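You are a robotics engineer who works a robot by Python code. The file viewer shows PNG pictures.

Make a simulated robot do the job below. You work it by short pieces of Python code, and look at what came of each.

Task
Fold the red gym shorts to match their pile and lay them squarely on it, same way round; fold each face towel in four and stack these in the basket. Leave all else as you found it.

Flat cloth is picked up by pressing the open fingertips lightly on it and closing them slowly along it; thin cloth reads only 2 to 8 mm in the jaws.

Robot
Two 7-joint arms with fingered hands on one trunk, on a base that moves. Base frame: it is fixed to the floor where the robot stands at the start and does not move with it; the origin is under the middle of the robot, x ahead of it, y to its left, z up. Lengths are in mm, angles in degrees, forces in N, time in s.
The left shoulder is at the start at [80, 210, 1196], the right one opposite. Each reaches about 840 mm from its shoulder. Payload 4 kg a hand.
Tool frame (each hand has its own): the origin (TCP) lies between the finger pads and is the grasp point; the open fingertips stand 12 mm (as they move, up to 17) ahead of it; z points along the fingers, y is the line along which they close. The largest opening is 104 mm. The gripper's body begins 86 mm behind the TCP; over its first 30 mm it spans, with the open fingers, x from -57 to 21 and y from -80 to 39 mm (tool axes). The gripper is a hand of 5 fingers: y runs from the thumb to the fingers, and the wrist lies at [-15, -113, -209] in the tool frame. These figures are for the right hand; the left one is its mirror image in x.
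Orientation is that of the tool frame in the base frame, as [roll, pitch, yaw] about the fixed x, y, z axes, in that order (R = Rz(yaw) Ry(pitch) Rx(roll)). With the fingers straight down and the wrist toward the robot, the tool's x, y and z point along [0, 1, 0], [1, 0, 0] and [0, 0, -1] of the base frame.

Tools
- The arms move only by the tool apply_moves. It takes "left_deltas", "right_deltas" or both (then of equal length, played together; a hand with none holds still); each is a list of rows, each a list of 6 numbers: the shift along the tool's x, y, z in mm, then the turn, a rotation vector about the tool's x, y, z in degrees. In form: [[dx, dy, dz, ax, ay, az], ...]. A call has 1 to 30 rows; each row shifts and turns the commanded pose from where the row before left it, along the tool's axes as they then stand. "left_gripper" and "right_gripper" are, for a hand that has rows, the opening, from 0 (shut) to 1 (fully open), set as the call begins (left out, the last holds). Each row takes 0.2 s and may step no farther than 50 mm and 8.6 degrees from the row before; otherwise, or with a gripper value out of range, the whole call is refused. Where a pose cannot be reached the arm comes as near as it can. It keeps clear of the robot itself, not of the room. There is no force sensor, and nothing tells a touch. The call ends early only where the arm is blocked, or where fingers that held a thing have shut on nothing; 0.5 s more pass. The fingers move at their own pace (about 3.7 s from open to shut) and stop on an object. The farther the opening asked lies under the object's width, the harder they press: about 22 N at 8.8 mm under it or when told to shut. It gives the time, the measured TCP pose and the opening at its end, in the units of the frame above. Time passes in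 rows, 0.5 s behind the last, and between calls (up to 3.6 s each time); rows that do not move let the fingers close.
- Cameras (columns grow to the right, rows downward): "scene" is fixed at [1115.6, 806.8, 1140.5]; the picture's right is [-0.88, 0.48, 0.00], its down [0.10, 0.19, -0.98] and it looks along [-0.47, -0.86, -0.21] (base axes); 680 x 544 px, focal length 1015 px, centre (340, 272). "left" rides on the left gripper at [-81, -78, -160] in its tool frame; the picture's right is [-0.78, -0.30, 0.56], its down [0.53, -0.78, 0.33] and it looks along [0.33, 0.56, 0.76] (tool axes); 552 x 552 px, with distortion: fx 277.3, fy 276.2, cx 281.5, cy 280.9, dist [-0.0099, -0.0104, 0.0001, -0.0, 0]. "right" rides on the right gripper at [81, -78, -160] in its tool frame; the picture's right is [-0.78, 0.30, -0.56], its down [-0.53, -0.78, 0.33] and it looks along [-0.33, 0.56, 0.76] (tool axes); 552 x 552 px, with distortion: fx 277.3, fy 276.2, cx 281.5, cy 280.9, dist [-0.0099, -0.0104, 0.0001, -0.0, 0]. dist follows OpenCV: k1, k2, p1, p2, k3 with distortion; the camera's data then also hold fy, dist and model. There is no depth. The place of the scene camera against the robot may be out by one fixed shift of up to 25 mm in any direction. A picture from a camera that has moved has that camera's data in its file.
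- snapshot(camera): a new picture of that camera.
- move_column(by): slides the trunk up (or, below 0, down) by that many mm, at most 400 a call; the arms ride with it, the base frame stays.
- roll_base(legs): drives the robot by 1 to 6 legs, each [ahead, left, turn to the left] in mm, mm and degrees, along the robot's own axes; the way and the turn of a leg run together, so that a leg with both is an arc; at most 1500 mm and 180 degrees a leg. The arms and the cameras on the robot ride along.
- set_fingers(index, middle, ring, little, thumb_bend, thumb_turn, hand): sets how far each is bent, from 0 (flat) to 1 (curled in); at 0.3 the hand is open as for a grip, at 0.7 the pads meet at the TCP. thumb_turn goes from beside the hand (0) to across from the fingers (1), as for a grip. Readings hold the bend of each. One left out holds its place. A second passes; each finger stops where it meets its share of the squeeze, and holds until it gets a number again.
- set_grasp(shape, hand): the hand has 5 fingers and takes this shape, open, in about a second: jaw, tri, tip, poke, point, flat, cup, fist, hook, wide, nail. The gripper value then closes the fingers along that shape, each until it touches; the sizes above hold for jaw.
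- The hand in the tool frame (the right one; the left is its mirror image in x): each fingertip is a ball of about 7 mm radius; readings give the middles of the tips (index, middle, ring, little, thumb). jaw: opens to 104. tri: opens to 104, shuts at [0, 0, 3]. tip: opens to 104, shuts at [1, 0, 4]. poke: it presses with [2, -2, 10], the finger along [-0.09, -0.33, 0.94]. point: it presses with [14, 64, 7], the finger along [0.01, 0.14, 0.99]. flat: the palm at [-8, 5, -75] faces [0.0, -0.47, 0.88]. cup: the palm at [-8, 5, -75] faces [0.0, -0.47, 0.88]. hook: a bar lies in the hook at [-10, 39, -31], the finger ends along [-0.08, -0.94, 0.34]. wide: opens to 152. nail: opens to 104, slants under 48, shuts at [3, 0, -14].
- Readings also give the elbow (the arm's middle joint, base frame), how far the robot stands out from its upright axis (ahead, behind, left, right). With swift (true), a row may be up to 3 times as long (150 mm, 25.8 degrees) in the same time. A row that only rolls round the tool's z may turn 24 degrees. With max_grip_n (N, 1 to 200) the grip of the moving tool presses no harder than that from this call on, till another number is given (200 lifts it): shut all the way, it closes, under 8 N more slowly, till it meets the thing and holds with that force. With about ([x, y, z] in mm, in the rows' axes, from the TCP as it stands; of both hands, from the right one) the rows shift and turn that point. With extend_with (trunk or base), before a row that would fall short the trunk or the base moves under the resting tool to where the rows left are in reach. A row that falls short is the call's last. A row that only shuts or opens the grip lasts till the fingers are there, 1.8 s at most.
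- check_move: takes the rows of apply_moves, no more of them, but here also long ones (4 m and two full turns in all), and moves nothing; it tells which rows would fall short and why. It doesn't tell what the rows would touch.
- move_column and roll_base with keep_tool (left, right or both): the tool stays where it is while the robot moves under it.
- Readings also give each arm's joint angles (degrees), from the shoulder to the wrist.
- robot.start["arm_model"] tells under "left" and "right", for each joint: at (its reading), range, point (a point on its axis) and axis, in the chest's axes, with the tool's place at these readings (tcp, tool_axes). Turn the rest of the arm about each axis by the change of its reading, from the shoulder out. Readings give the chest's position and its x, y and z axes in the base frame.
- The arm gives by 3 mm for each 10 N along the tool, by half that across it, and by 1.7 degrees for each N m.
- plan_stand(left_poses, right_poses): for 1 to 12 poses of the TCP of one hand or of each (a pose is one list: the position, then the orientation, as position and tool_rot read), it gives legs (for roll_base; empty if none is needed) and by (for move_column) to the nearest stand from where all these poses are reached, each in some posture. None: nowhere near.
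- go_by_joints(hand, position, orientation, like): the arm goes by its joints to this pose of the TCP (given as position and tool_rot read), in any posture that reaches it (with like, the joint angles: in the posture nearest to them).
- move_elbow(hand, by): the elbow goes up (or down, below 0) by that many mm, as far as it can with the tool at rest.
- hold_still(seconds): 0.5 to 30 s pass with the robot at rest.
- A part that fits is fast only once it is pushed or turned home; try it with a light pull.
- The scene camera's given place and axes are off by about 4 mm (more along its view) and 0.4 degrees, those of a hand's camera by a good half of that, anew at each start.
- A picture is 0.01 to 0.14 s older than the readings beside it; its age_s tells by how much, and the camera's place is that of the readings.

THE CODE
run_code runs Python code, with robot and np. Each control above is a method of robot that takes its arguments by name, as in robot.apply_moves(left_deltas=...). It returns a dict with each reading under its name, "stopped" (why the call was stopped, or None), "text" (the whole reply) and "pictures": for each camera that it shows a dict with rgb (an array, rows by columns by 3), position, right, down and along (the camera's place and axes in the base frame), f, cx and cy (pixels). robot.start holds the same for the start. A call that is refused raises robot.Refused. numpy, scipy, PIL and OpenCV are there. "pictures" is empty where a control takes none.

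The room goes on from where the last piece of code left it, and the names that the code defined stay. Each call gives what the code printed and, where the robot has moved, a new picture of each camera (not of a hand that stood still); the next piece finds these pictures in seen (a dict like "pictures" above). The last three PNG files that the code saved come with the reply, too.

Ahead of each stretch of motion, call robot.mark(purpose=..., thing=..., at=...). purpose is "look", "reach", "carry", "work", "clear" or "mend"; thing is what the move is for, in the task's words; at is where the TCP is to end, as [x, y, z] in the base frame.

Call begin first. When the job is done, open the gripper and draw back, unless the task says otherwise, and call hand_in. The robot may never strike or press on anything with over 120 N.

Request:
begin()

```text
The code runs in /workdir/runs/start0.
time: 0.0
left_position: [491.6, 95.3, 943.7]
left_tool_rot: [-179.9, 0.0, 90.0]
left_grip_width: 103.8
left_shape: jaw
left_bend: [0.3, 0.3, 0.3, 0.3, 0.3, 0.97]
left_fingertips: [[-6.4, 58.3, 2.8], [10.5, 58.7, 4.5], [27.5, 61.1, 0.4], [43.6, 57.1, -19.4], [0.0, -58.5, 2.5]]
left_joint angles: [-13.0, 27.9, -6.7, 109.2, -8.9, -101.6, 15.3]
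left_elbow: [200.0, 185.0, 922.0]
right_position: [414.1, -309.4, 965.7]
right_tool_rot: [180.0, -0.2, 90.0]
right_grip_width: 103.8
right_shape: jaw
right_bend: [0.3, 0.3, 0.3, 0.3, 0.3, 0.97]
right_fingertips: [[6.3, 58.4, 2.7], [-11.0, 59.0, 4.5], [-27.8, 59.2, 0.1], [-42.9, 57.3, -19.1], [0.0, -58.3, 2.2]]
right_joint angles: [77.9, 39.8, -60.4, 123.8, 41.2, -97.5, 11.3]
right_elbow: [102.0, -394.0, 959.0]
trunk travel left (down, up): [-571.0, 269.0]
robot x, y, heading: [3.4, -1.8, 0.0]
stands out: [570.0, 270.0, 290.0, 460.0]
chest position: [2.4, -1.0, 1196.0]
chest axes: [[1.0, 0.0, -0.002], [0.0, 1.0, 0.0009], [0.002, -0.0009, 1.0]]
at 0 s; pictures: scene, right, left
```

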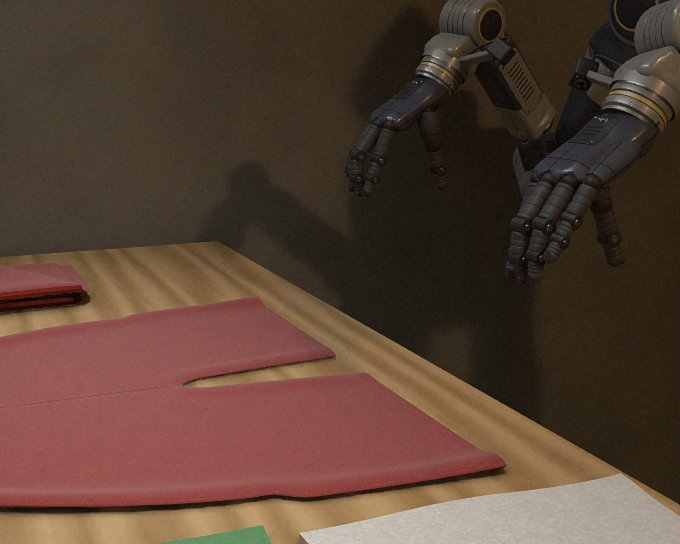

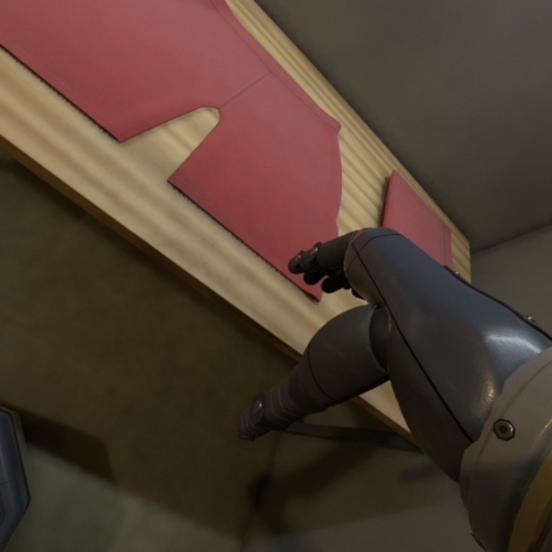

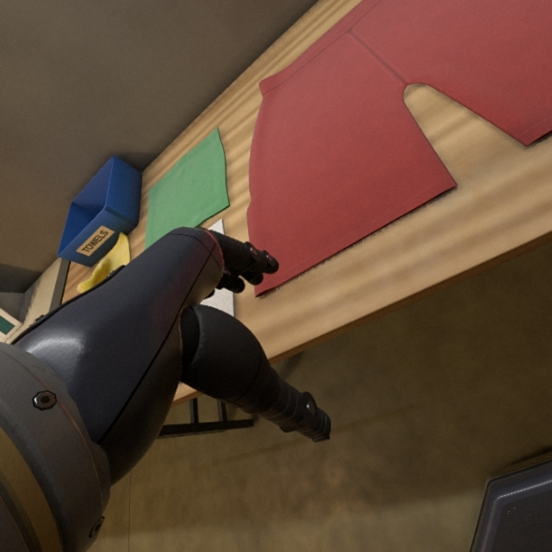

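```python
import numpy as np, cv2, os
from PIL import Image
st=robot.start
print(st.keys())
for k,v in st['pictures'].items():
    print(k,{a:(b if a!='rgb' else b.shape) for a,b in v.items()})
print(st['arm_model'])
print(os.getcwd(), os.listdir('.'))
for k in ['scene','left','right']:
    Image.fromarray(st['pictures'][k]['rgb']).resize((st['pictures'][k]['rgb'].shape[1]*2,st['pictures'][k]['rgb'].shape[0]*2),Image.LANCZOS).save(f's0_{k}.png')
```

```text
dict_keys(['stopped', 'text', 'time', 'left_position', 'left_tool_rot', 'left_grip_width', 'left_shape', 'left_bend', 'left_fingertips', 'left_joint angles', 'left_elbow', 'right_position', 'right_tool_rot', 'right_grip_width', 'right_shape', 'right_bend', 'right_fingertips', 'right_joint angles', 'right_elbow', 'trunk travel left (down, up)', 'robot x, y, heading', 'stands out', 'chest position', 'chest axes', 'pictures', 'arm_model'])
scene {'position': array([1115.6,  806.8, 1140.5]), 'right': array([-0.8781,  0.4786,  0.    ]), 'down': array([ 0.1011,  0.1856, -0.9774]), 'along': array([-0.4678, -0.8582, -0.2114]), 'f': 1015.1, 'cx': 340.0, 'cy': 272.0, 'age_s': 0.045, 'rgb': (544, 680, 3)}
right {'position': array([ 336.5, -229.7, 1124.6]), 'right': array([ 0.2967, -0.7774,  0.5546]), 'down': array([-0.7768, -0.5342, -0.3332]), 'along': array([ 0.5553, -0.332 , -0.7625]), 'f': 277.3, 'cx': 281.5, 'cy': 280.9, 'fy': 276.2, 'dist': array([-0.0099, -0.0104,  0.0001, -0.    ,  0.    ]), 'model': 'radial', 'age_s': 0.038, 'rgb': (552, 552, 3)}
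left {'position': array([ 413.1,   14.9, 1103.2]), 'right': array([-0.2964, -0.7765, -0.5561]), 'down': array([-0.7783,  0.5338, -0.3305]), 'along': array([ 0.5535,  0.3347, -0.7626]), 'f': 277.3, 'cx': 281.5, 'cy': 280.9, 'fy': 276.2, 'dist': array([-0.0099, -0.0104,  0.0001, -0.    ,  0.    ]), 'model': 'radial', 'age_s': 0.028, 'rgb': (552, 552, 3)}
{'left': {'at': [-12.98, 27.87, -6.67, 109.17, -8.89, -101.56, 15.34], 'range': [[-107.0, 107.0], [-66.0, 124.0], [-147.0, 147.0], [2.0, 147.0], [-164.0, 164.0], [-115.0, 115.0], [-172.0, 172.0]], 'point': [[77.4, 211.1, 70.1], [77.6, 211.0, 0.1], [118.7, 201.5, -79.4], [198.2, 185.5, -274.2], [244.8, 164.8, -190.4], [373.9, 112.1, -41.5], [416.1, 112.1, -97.3]], 'axis': [[-0.002, 0.0009, 1.0], [-0.2246, -0.9744, 0.0004], [-0.4573, 0.1057, 0.883], [-0.323, -0.9448, -0.0541], [-0.6325, 0.2581, -0.7303], [-0.2104, -0.9647, -0.1587], [-0.6036, 0.0005, 0.7973]], 'slides': [False, False, False, False, False, False, False], 'tcp': [487.8, 97.0, -250.4], 'tool_axes': [[-0.0006, 1.0, -0.001], [1.0, 0.0006, 0.0022], [0.0022, -0.001, -1.0]]}, 'right': {'at': [77.89, 39.84, -60.37, 123.85, 41.16, -97.46, 11.3], 'range': [[-107.0, 107.0], [-66.0, 124.0], [-147.0, 147.0], [2.0, 147.0], [-164.0, 164.0], [-115.0, 115.0], [-172.0, 172.0]], 'point': [[77.4, -208.9, 70.4], [77.6, -209.0, 0.4], [89.8, -265.4, -68.6], [99.8, -393.3, -236.0], [154.0, -362.3, -160.4], [295.9, -323.0, -19.3], [338.3, -322.9, -75.0]], 'axis': [[0.002, -0.0009, -1.0], [-0.9777, -0.2098, -0.0018], [0.136, -0.6271, -0.767], [-0.3444, -0.7558, 0.5569], [0.6957, 0.1927, 0.692], [0.1555, -0.9809, 0.1169], [0.605, 0.001, -0.7962]], 'slides': [False, False, False, False, False, False, False], 'tcp': [410.2, -307.7, -228.0], 'tool_axes': [[0.0005, 1.0, 0.0016], [1.0, -0.0005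, 0.004], [0.004, 0.0016, -1.0]]}}
/workdir/runs/start0 ['now.json', '.link', '.new', '.mark', '.shown', 'printed.txt', 'pics']
at 0 s; pictures: s0_scene.png, s0_left.png, s0_right.png
```

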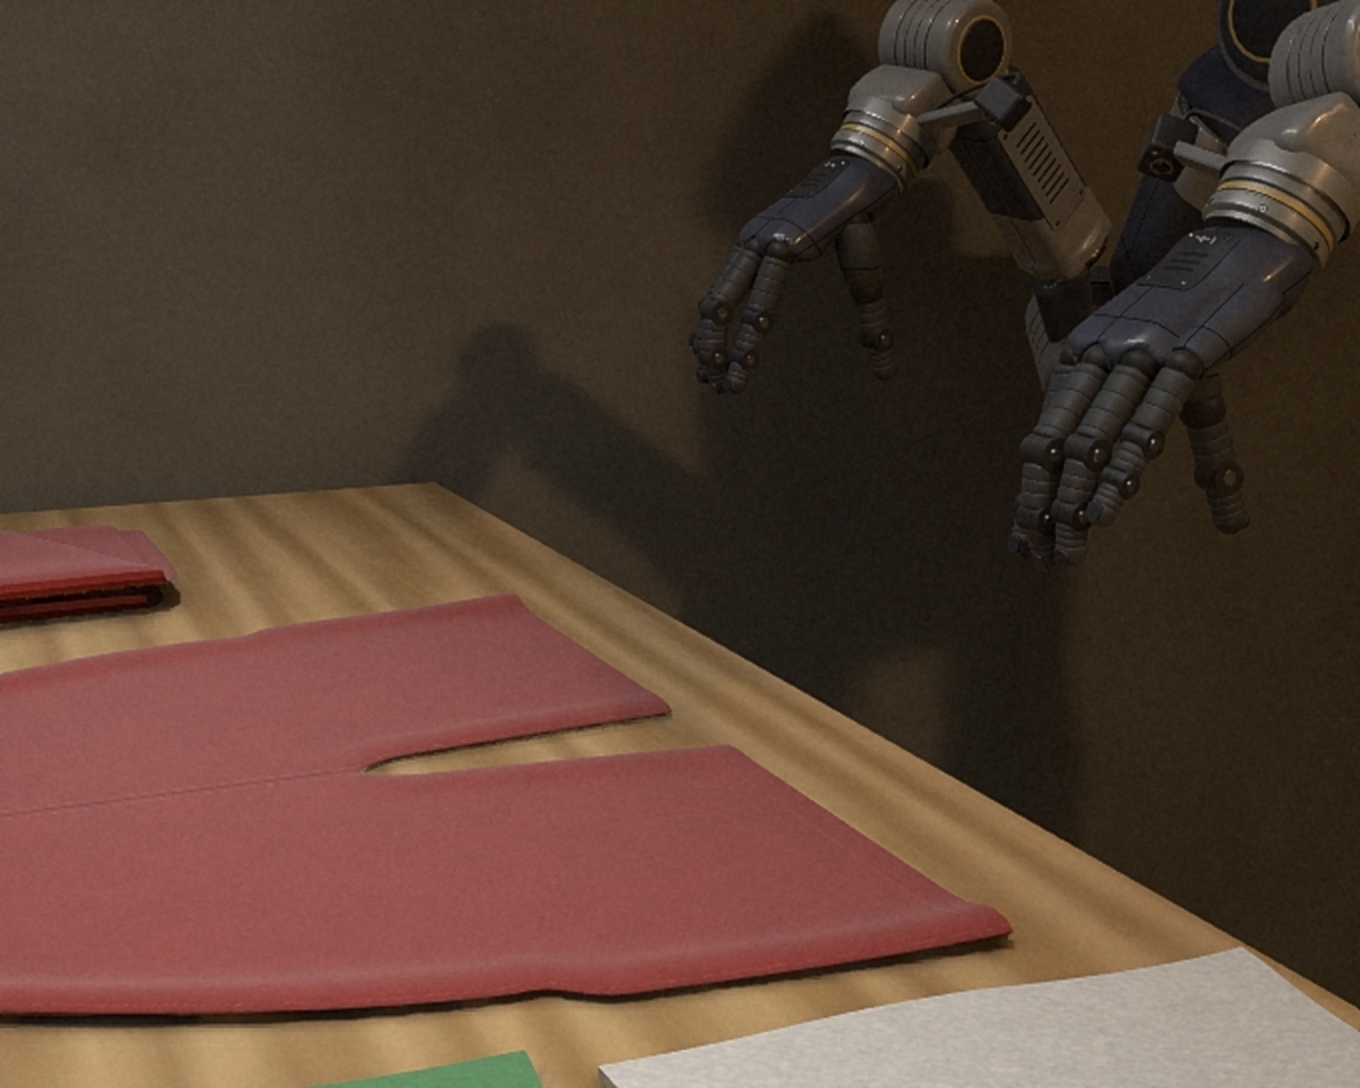

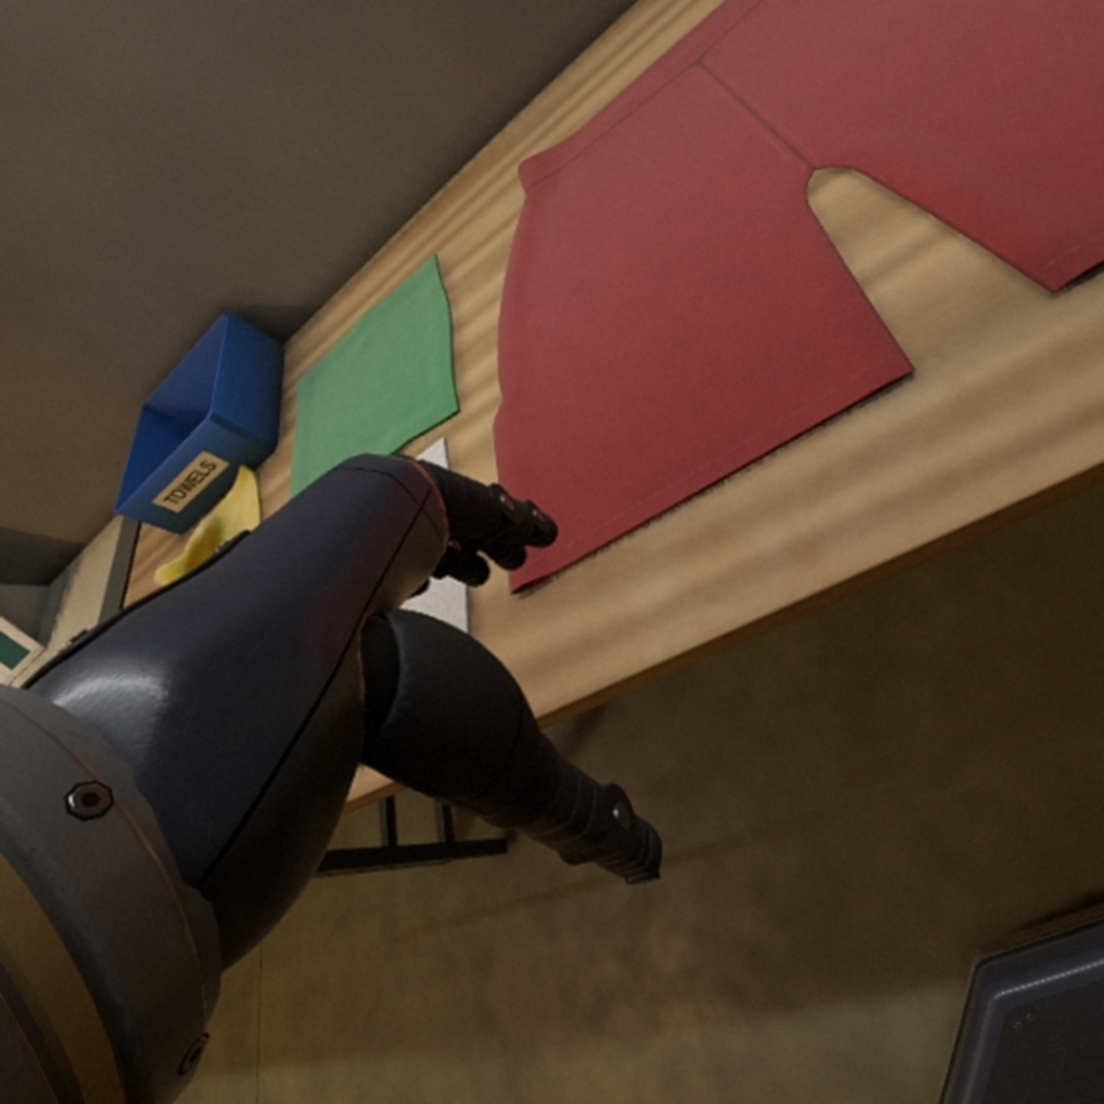

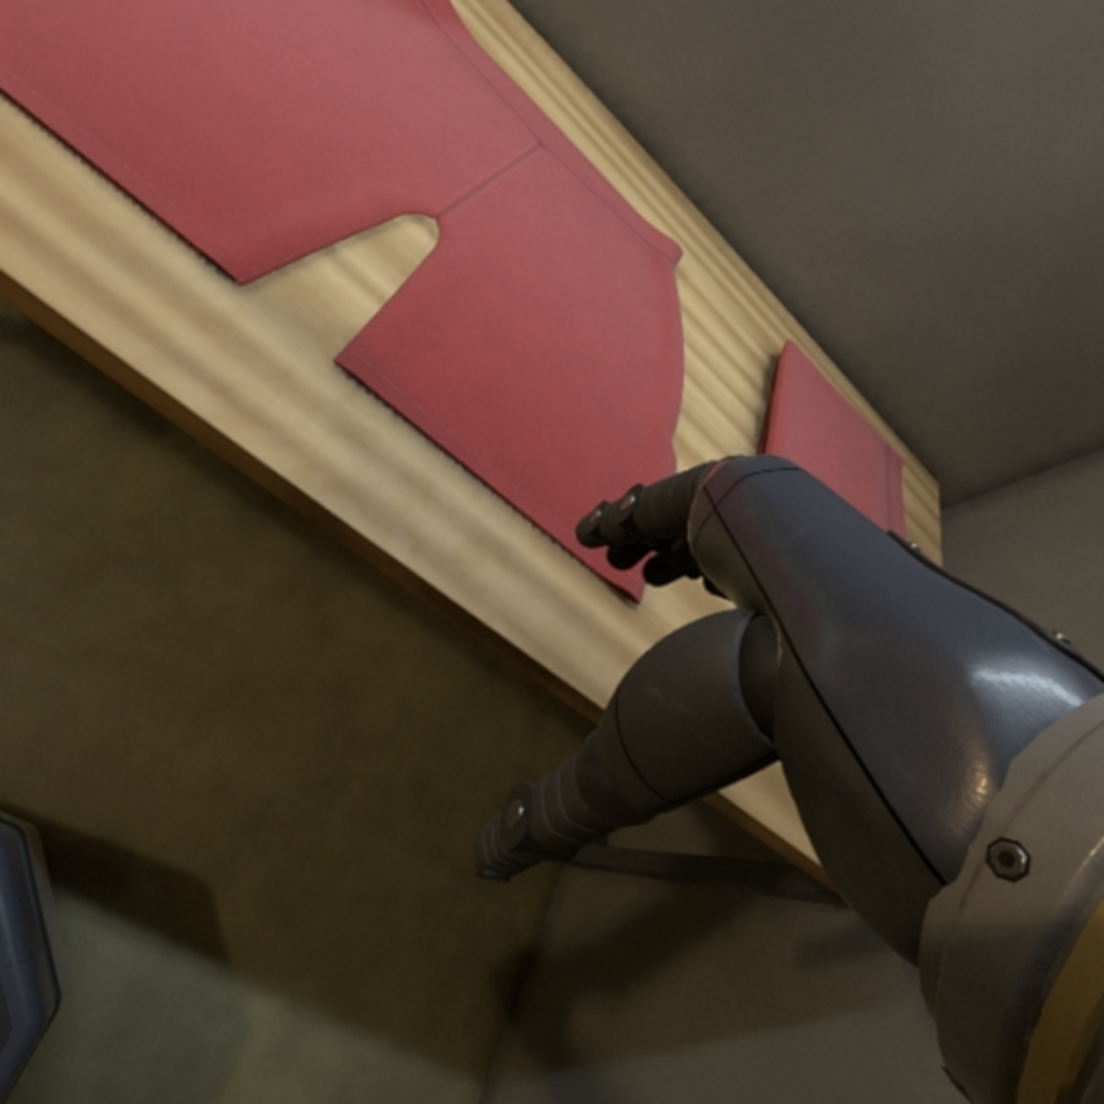

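```python
from scipy.spatial.transform import Rotation as Rot
P0=st['pictures']
def ray(c,u,v):
    fx=c['f'];fy=c.get('fy',fx)
    if 'dist' in c:
        K=np.array([[fx,0,c['cx']],[0,fy,c['cy']],[0,0,1.]])
        x,y=cv2.undistortPoints(np.array([[[u,v]]],float),K,np.array(c['dist'],float))[0,0]
    else:
        x=(u-c['cx'])/fx;y=(v-c['cy'])/fy
    d=c['right']*x+c['down']*y+c['along']
    return np.array(c['position'],float),d/np.linalg.norm(d)
def proj(c,P):
    P=np.asarray(P,float)-c['position']
    z=P@c['along'];x=P@c['right']/z;y=P@c['down']/z
    if 'dist' in c:
        k1,k2=c['dist'][:2];r2=x*x+y*y;s=1+k1*r2+k2*r2*r2
        s=np.where(r2<3,s,1)
        x=x*s;y=y*s
    u=c['f']*x+c['cx'];v=c.get('fy',c['f'])*y+c['cy']
    u=np.where(z>1,u,-1e4)
    return np.stack([u,v],-1)
def tri(obs):
    A=np.zeros((3,3));b=np.zeros(3);rs=[]
    for c,u,v in obs:
        o,d=ray(c,u,v);M=np.eye(3)-np.outer(d,d);A+=M;b+=M@o;rs.append((o,M))
    p=np.linalg.solve(A,b)
    return p.round(1),[round(float(np.linalg.norm(M@(p-o))),1) for o,M in rs]
def onz(c,u,v,z):
    o,d=ray(c,u,v);return (o+d*(z-o[2])/d[2]).round(1)
L,R,S=P0['left'],P0['right'],P0['scene']
print('crotch',tri([(L,813/2,168/2),(R,438/2,218/2)]),tri([(L,813/2,168/2),(R,438/2,218/2),(S,367/2,769/2)]))
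print('Lhem in',tri([(L,913/2,371/2),(R,240/2,283/2)]),tri([(L,913/2,371/2),(R,240/2,283/2),(S,731/2,744/2)]))
print('Rhem in',tri([(L,1056/2,291/2),(R,335/2,360/2)]),tri([(L,1056/2,291/2),(R,335/2,360/2),(S,670/2,710/2)]))
print('waist c',tri([(L,700/2,62/2),(R,541/2,145/2)]))
print('Lhem out',tri([(L,512/2,592/2),(S,1012/2,932/2)]))
print('Rhem out',tri([(R,639/2,602/2),(S,518/2,596/2)]))
print('white corner',tri([(L,444/2,438/2),(S,600/2,1067/2)]))
print('green corner',tri([(L,458/2,411/2),(S,525/2,1051/2)]))
```

```text
crotch (array([ 798.6, -144.3,  799.9]), [2.1, 2.1]) (array([ 784.4, -142.3,  809. ]), [3.6, 5.5, 3.3])
Lhem in (array([607. , -90. , 801.5]), [2.0, 2.0]) (array([600.5, -89.1, 808.3]), [2.2, 5.0, 3.6])
Rhem in (array([ 599.8, -161. ,  802.2]), [2.3, 2.3]) (array([ 596.2, -160. ,  806.8]), [2.7, 3.2, 1.3])
waist c (array([1024.5, -165.1,  800.2]), [2.4, 2.4])
Lhem out (array([627. , 190. , 811.4]), [1.6, 1.6])
Rhem out (array([ 568.1, -434.9,  814.3]), [3.6, 3.6])
white corner (array([823.6, 212.6, 808.4]), [0.2, 0.2])
green corner (array([841.7, 189.4, 808.5]), [0.7, 0.7])
at 0 s; pictures: none, as the robot has not moved
```

```python
from PIL import ImageDraw
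def top(c,z=803,xr=(350,1250),yr=(-1100,1100),s=0.7,grid=100,name=None):
    xs=np.arange(xr[1],xr[0],-1/s);ys=np.arange(yr[1],yr[0],-1/s)
    X,Y=np.meshgrid(xs,ys,indexing='ij')
    uv=proj(c,np.stack([X,Y,np.full_like(X,z)],-1)).astype(np.float32)
    im=cv2.remap(np.ascontiguousarray(c['rgb']),uv[...,0],uv[...,1],cv2.INTER_CUBIC)
    I=Image.fromarray(im)
    if grid:
        d=ImageDraw.Draw(I,'RGBA')
        for x in range(int(np.ceil(xr[0]/grid)*grid),xr[1]+1,grid):
            r=(xr[1]-x)*s;d.line([(0,r),(I.size[0],r)],fill=(255,255,255,60));d.text((2,r),str(x),fill=(255,255,0,255))
        for y in range(int(np.ceil(yr[0]/grid)*grid),yr[1]+1,grid):
            q=(yr[1]-y)*s;d.line([(q,0),(q,I.size[1])],fill=(255,255,255,60));d.text((q+2,2),str(y),fill=(255,255,0,255))
    if name:I.save(name)
    return I
top(L,name='tl.png',yr=(-500,1300),s=0.8);top(R,name='tr.png',yr=(-1300,400),s=0.8);top(S,z=810,name='ts.png',yr=(-1300,500),s=0.8)
```

```text
at 0 s; pictures: tl.png, tr.png, ts.png
```

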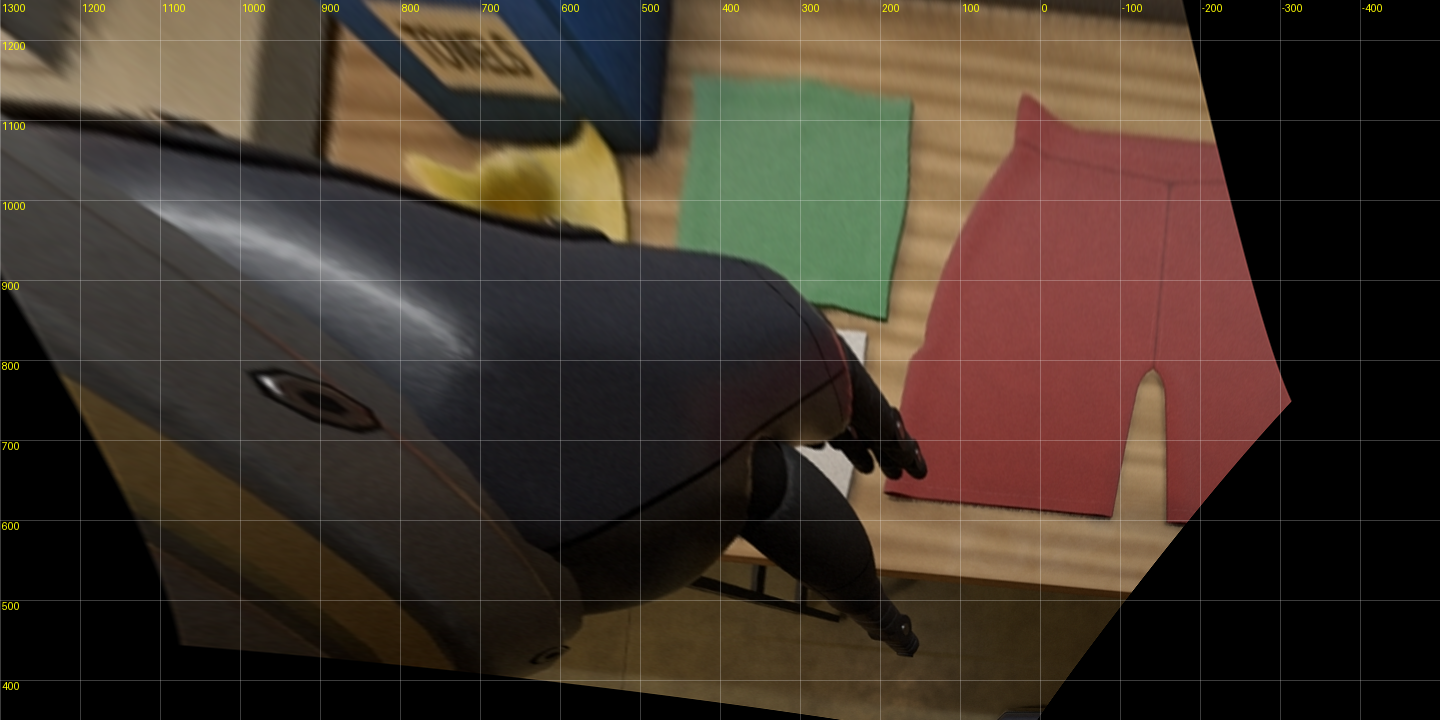

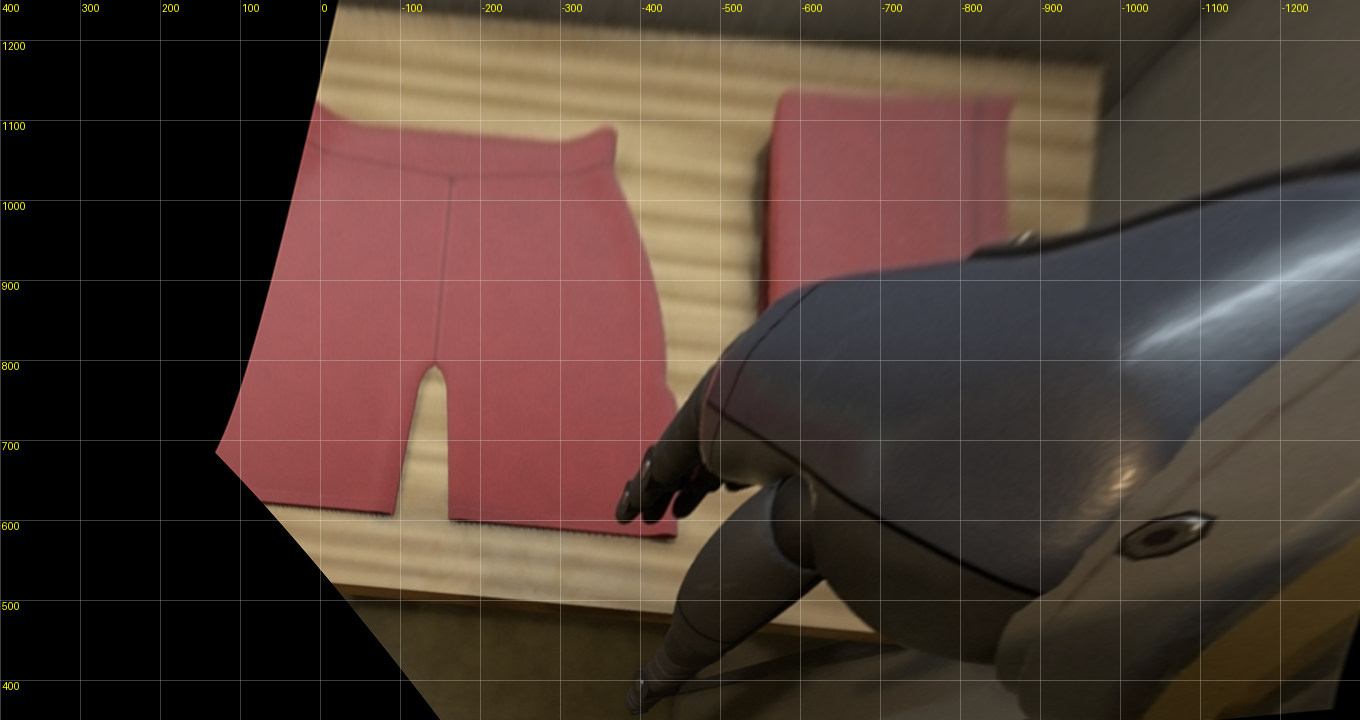

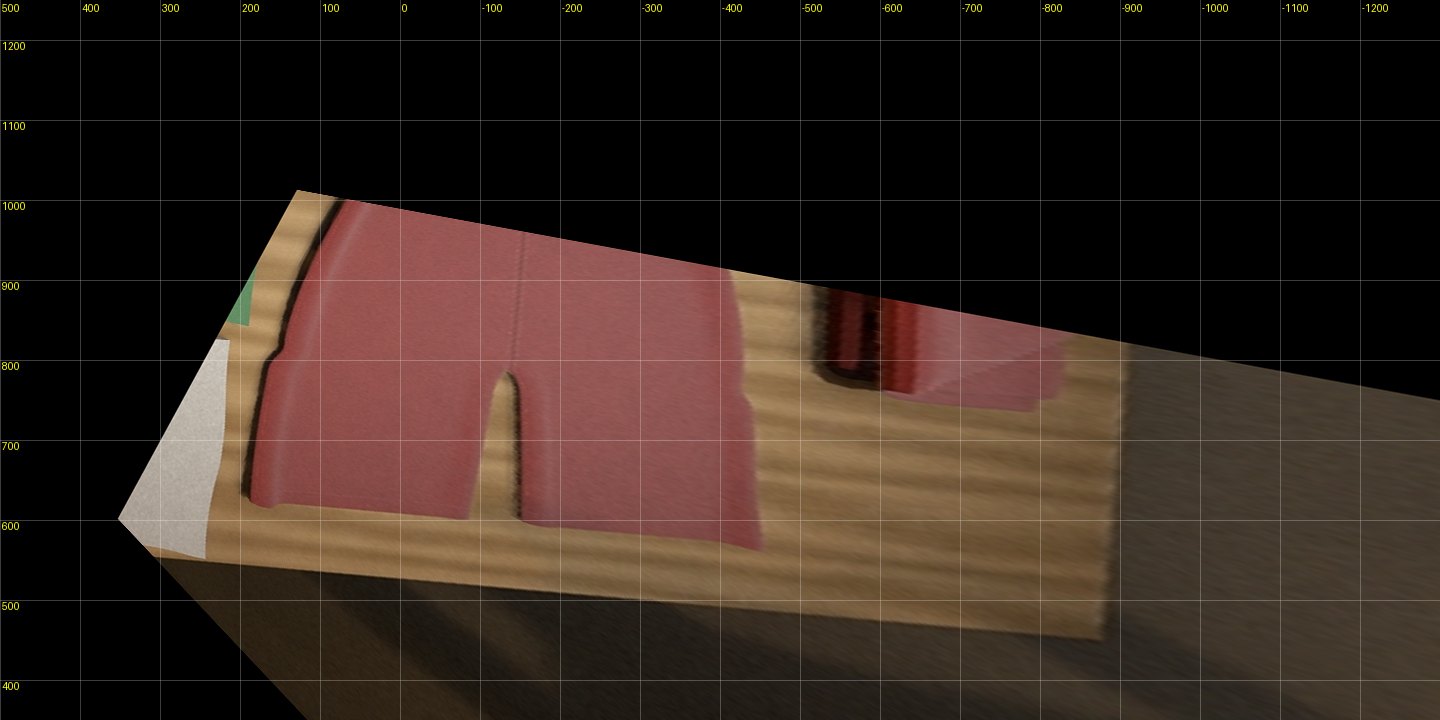

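```python
def avg(cam,n=6):
    ps=[robot.snapshot(camera=cam) for _ in range(n)]
    ps=[p['pictures'][cam] for p in ps]
    c=dict(ps[-1]);c['rgb']=np.mean([p['rgb'].astype(float) for p in ps],0).round().astype(np.uint8)
    return c
def crop(c,box,k,name,g=1.0):
    a=c['rgb'].astype(float)/255
    a=(a**g*255).astype(np.uint8)
    I=Image.fromarray(a).crop(box);I=I.resize((I.size[0]*k,I.size[1]*k),Image.BICUBIC);I.save(name);return I
S=avg('scene');R=avg('right');L=avg('left')
crop(S,(0,245,120,325),10,'a.png',0.6);crop(R,(360,150,490,300),7,'b.png',0.8);crop(L,(0,120,250,350),5,'c.png',0.8)
```

```text
at 0 s; pictures: a.png, b.png, c.png
```

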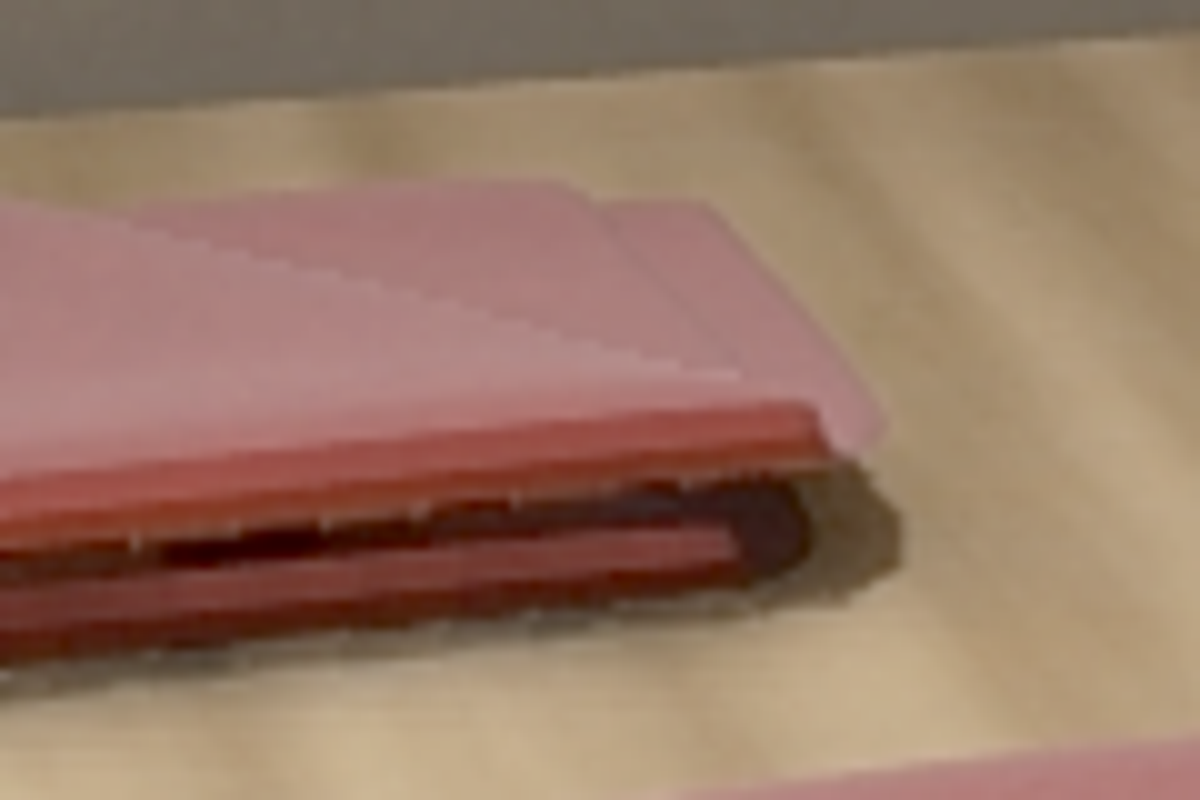

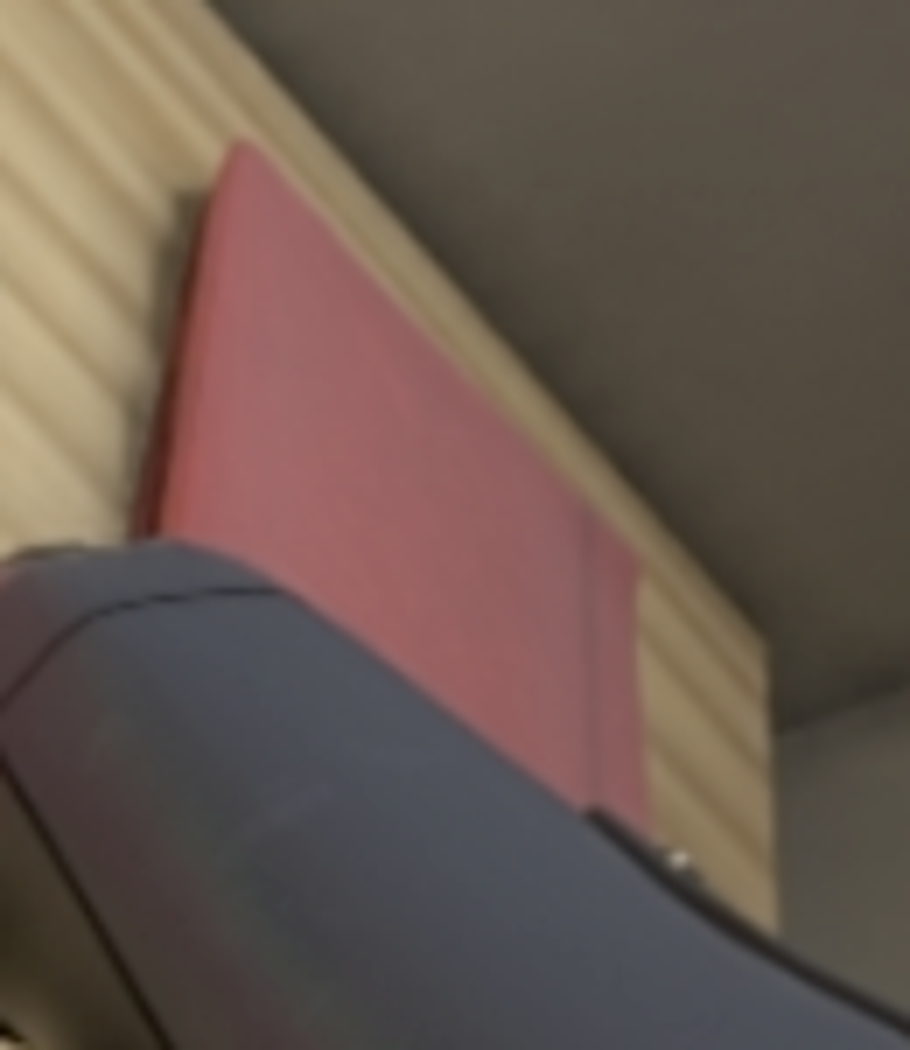

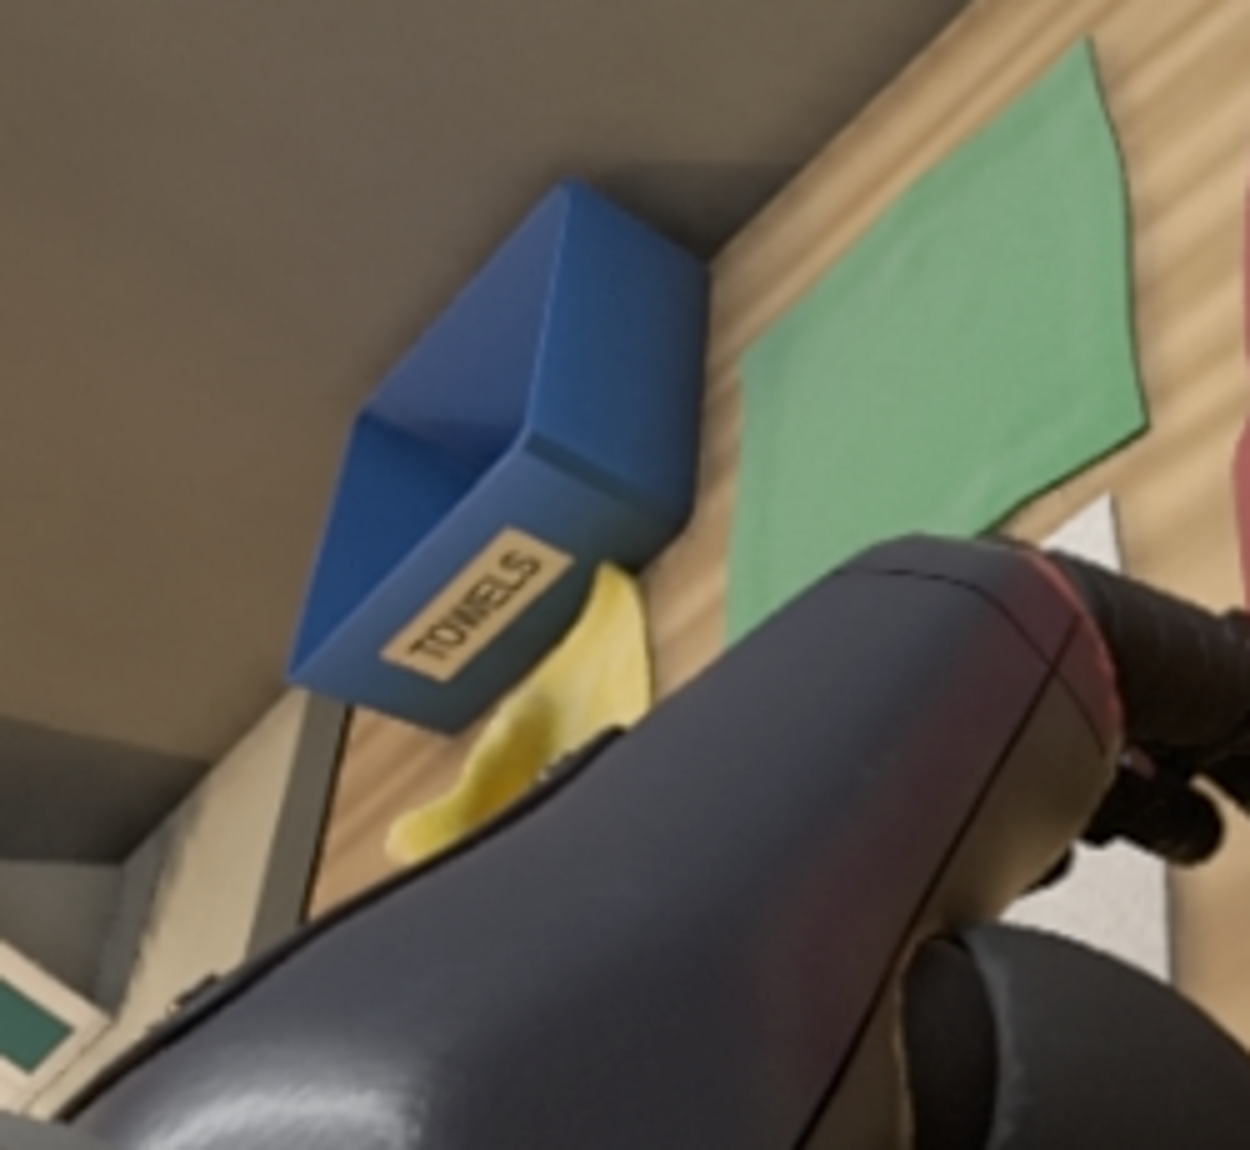

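```python
from scipy.optimize import least_squares
AM=st['arm_model']
TH=-5.0
def Rz(a): return Rot.from_euler('z',a,degrees=True).as_matrix()
def T2B(u,v,z=0): return Rz(TH)@np.array([u,v,z],float)
def B2T(p): return (Rz(-TH)@np.array(p,float)).round(1)
def fk(h,q):
    m=AM[h];Rm=np.eye(3);t=np.zeros(3);pts=[]
    for i in range(7):
        p=np.array(m['point'][i]);a=np.array(m['axis'][i]);a=a/np.linalg.norm(a)
        pts.append(Rm@p+t)
        r=Rot.from_rotvec(a*np.radians(q[i]-m['at'][i])).as_matrix()
        t=Rm@(p-r@p)+t;Rm=Rm@r
    return Rm@np.array(m['tcp'])+t,Rm@np.array(m['tool_axes']).T,np.array(pts)
# table edges
for c,n,pp in [(L,'L',[(1100,462),(540,720),(348,805)]),(R,'R',[(2,270),(600,712),(830,880)])]:
    print(n,'front',[B2T(onz(c,u/2,v/2,800)) for u,v in pp])
print('back',[B2T(onz(L,u/2,v/2,800)) for u,v in [(640,0),(283,345)]],[B2T(onz(R,u/2,v/2,800)) for u,v in [(510,0),(939,483),(940,560)]])
for z in (0,100,200,250,300,400):
    print(z,'base L',onz(L,980/2,960/2,z),onz(L,1100/2,905/2,z),onz(L,942/2,1100/2,z),'R',onz(R,30/2,825/2,z),onz(R,60/2,1000/2,z),onz(R,0,1100/2,z))
print('leg L',B2T(onz(L,505/2,848/2,0)),B2T(onz(L,320/2,870/2,0)))
print('floor-wall R',B2T(onz(R,555/2,870/2,0)),B2T(onz(R,485/2,1090/2,0)))
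crop(L,(130,330,552,552),3,'a.png',0.5);crop(R,(0,330,460,552),3,'b.png',0.5);crop(S,(400,0,680,300),4,'c.png',0.5)
```

```text
L front [array([519. , -68.9, 800. ]), array([517.9, 250. , 800. ]), array([518.6, 444.3, 800. ])]
R front [array([522.9,  32.5, 800. ]), array([ 517.7, -396.6,  800. ]), array([ 514. , -669.6,  800. ])]
back [array([1231. ,  -80.5,  800. ]), array([1244.7,  575. ,  800. ])] [array([1256.4,   87.8,  800. ]), array([1258.8, -883.3,  800. ]), array([1063.7, -873.5,  800. ])]
0 base L [220.9 115.2   0. ] [236.9 -57.6   0. ] [ 83.1 254.    0. ] R [246.2 -96.5   0. ] [  71.6 -257.4    0. ] [ -50.4 -255.7    0. ]
100 base L [238.3 106.1 100. ] [252.9 -51.1 100. ] [113.  232.3 100. ] R [ 254.3 -108.4  100. ] [  95.2 -254.9  100. ] [ -16.  -253.4  100. ]
200 base L [255.7  97.  200. ] [268.9 -44.5 200. ] [142.9 210.6 200. ] R [ 262.3 -120.2  200. ] [ 118.7 -252.4  200. ] [  18.4 -251.1  200. ]
250 base L [264.4  92.5 250. ] [276.9 -41.2 250. ] [157.9 199.8 250. ] R [ 266.3 -126.1  250. ] [ 130.5 -251.2  250. ] [  35.6 -249.9  250. ]
300 base L [273.1  87.9 300. ] [284.9 -37.9 300. ] [172.8 188.9 300. ] R [ 270.3 -132.1  300. ] [ 142.3 -250.   300. ] [  52.8 -248.8  300. ]
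400 base L [290.6  78.9 400. ] [300.8 -31.3 400. ] [202.8 167.3 400. ] R [ 278.3 -143.9  400. ] [ 165.8 -247.5  400. ] [  87.2 -246.5  400. ]
leg L [559.8 940.9   0. ] [ 662.4 1613.3    0. ]
floor-wall R [ 554.3 -913.3    0. ] [ 182.8 -931.7    0. ]
at 0 s; pictures: a.png, b.png, c.png
```

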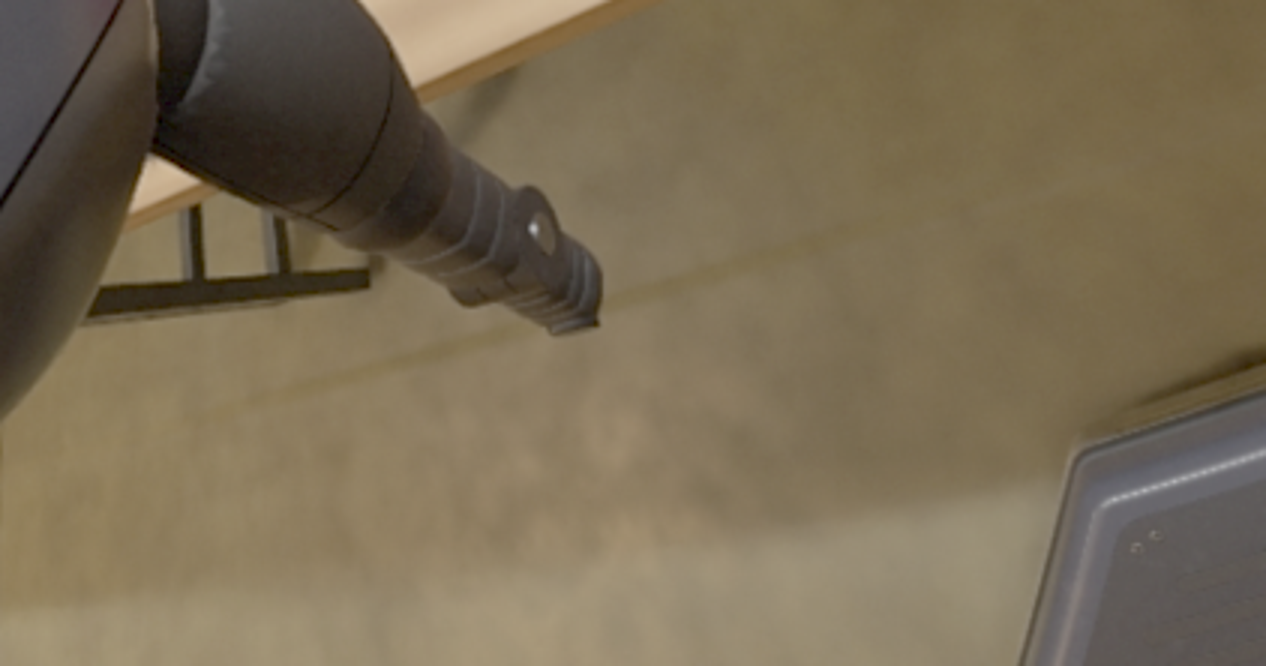

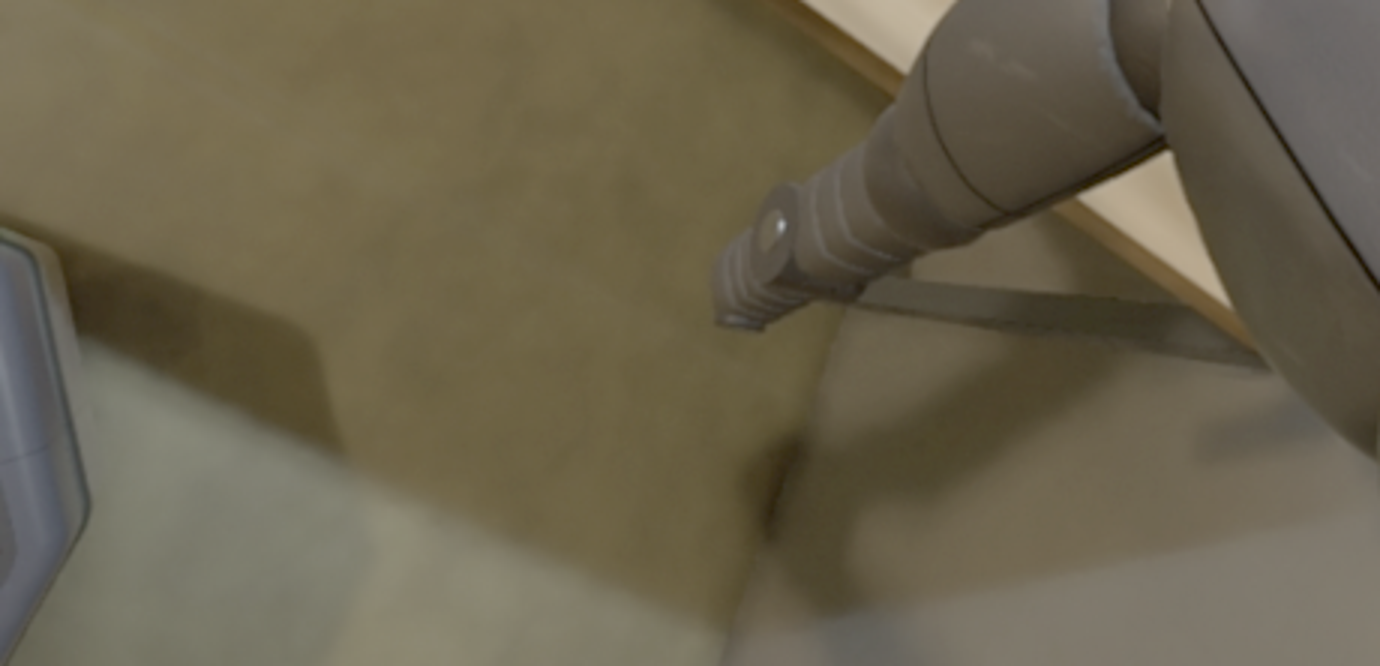

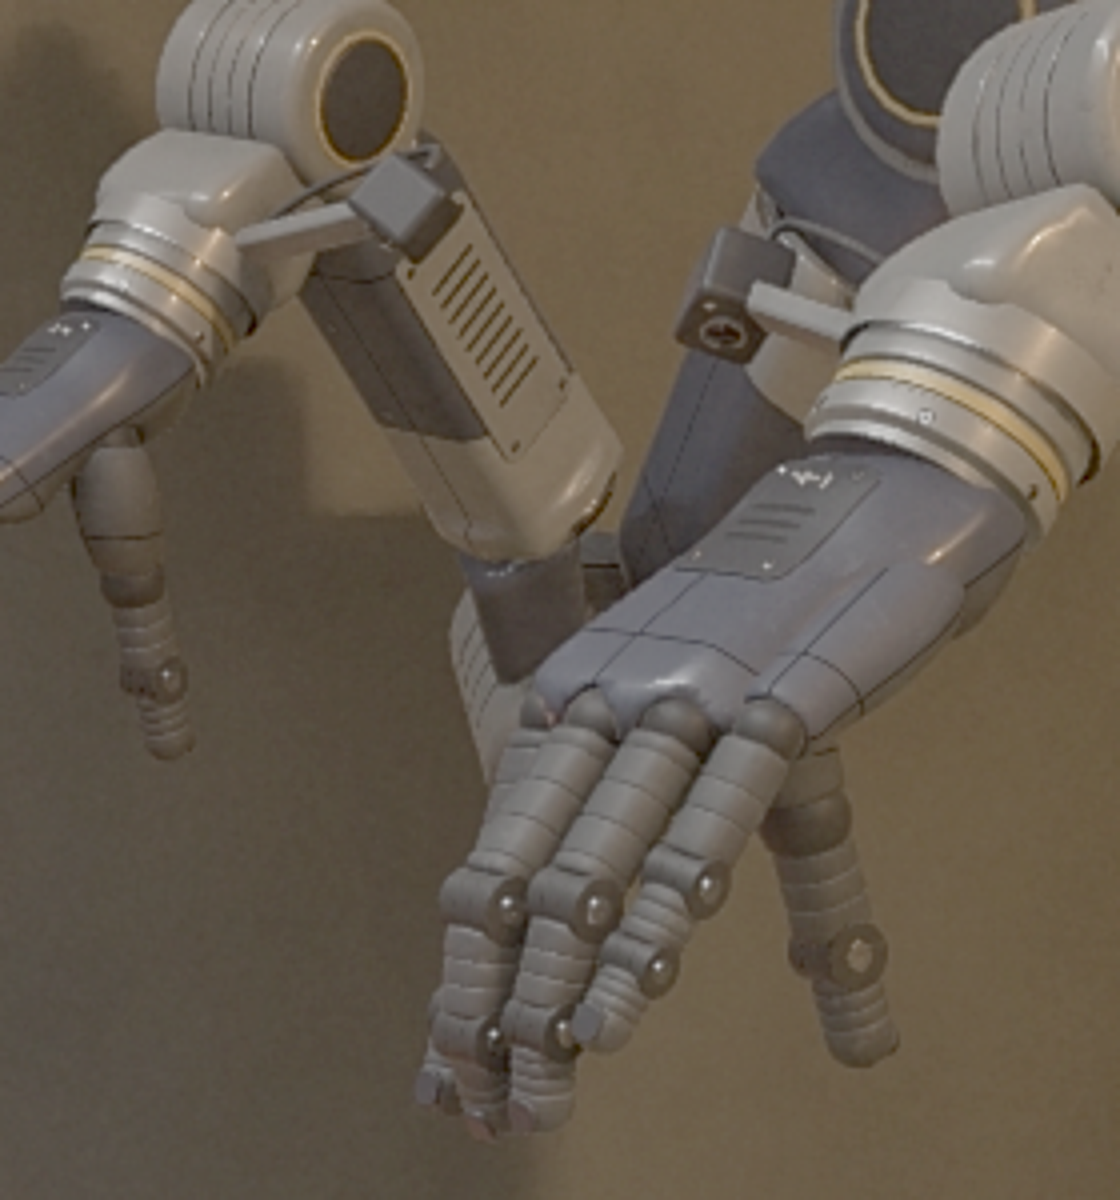

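```python
R0=np.array([[0,1,0],[1,0,0],[0,0,-1.]]).T
def ori(yaw=0,tilt=0,side=0):
    # yaw: turn about vertical in table frame; tilt>0: fingers lean toward tool +y; side>0: fingers lean toward the hand's left
    return Rz(TH+yaw)@Rot.from_euler('y',-tilt,degrees=True).as_matrix()@Rot.from_euler('x',side,degrees=True).as_matrix()@R0
def rpy(Rm): return Rot.from_matrix(Rm).as_euler('xyz',degrees=True)
def pose(u,v,z,*a,**k): return [float(x) for x in list(T2B(u,v,z))+list(rpy(ori(*a,**k)))]
for u in (1000,1070,1150,1230):
    r=robot.plan_stand(right_poses=[pose(u,-255,812)])
    print(u,r['text'])
r=robot.plan_stand(right_poses=[pose(1070,-250,812),pose(1070,105,820)],left_poses=[pose(650,-365,812),pose(650,220,820)]);print(r['text'])
r=robot.plan_stand(left_poses=[pose(1070,-250,812),pose(1070,105,820)],right_poses=[pose(650,-365,812),pose(650,220,820)]);print(r['text'])
```

```text
1000 legs: [[375.0, 0.0, 0.0]]
by: 0.0
1070 legs: [[450.0, 0.0, 0.0]]
by: 0.0
1150 legs: [[525.0, 0.0, 0.0]]
by: 0.0
1230 legs: [[525.0, -75.0, 0.0], [0.0, 0.0, 15.0]]
by: 0.0
legs: [[375.0, -225.0, 0.0], [0.0, 0.0, 60.0]]
by: 0.0
legs: [[450.0, 0.0, 0.0], [0.0, 0.0, -60.0]]
by: 0.0
at 0 s; pictures: scene
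```

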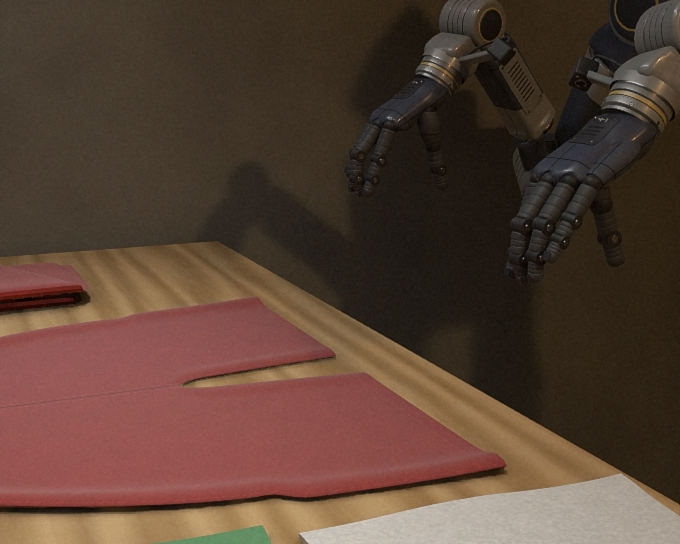

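```python
for u,z in ((1260,812),(1300,812),(1350,812),(1400,812),(1500,812),(1700,812)):
    r=robot.plan_stand(right_poses=[pose(u,-255,z)])
    print(u,repr(r['text']))
print([m for m in dir(robot) if not m.startswith('_')])
print(onz(S,679,400,800),ray(S,679,400),ray(S,679,150))
for z in (250,500,800,1000):
    print(z,onz(L,551,551,z),onz(L,450,551,z),onz(R,0,551,z),onz(R,100,551,z))
```

```text
1260 'legs: [[525.0, -75.0, 0.0], [0.0, 0.0, 15.0]]\nby: -100.0'
1300 'legs: [[525.0, -75.0, 0.0], [0.0, 0.0, 15.0]]\nby: -100.0'
1350 'legs: [[525.0, -75.0, 0.0], [0.0, 0.0, 15.0]]\nby: -200.0'
1400 'legs: None\nby: None'
1500 'legs: None\nby: None'
1700 'legs: None\nby: None'
['Refused', 'start']
[354.2 120.  800. ] (array([1115.6,  806.8, 1140.5]), array([-0.70471551, -0.63565193, -0.31515501])) (array([1115.6,  806.8, 1140.5]), array([-0.7286449 , -0.67914733, -0.08851844]))
250 [122.3  57.1 250. ] [164.6 242.8 250. ] [  34.  -250.8  250. ] [  78.6 -434.4  250. ]
500 [207.5  44.7 500. ] [237.4 176.  500. ] [ 120.5 -244.8  500. ] [ 152.3 -375.9  500. ]
800 [309.7  29.9 800. ] [324.8  95.9 800. ] [ 224.2 -237.5  800. ] [ 240.8 -305.7  800. ]
1000 [ 377.9   20.  1000. ] [ 383.    42.5 1000. ] [ 293.4 -232.7 1000. ] [ 299.8 -258.9 1000. ]
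at 0 s; pictures: scene
```

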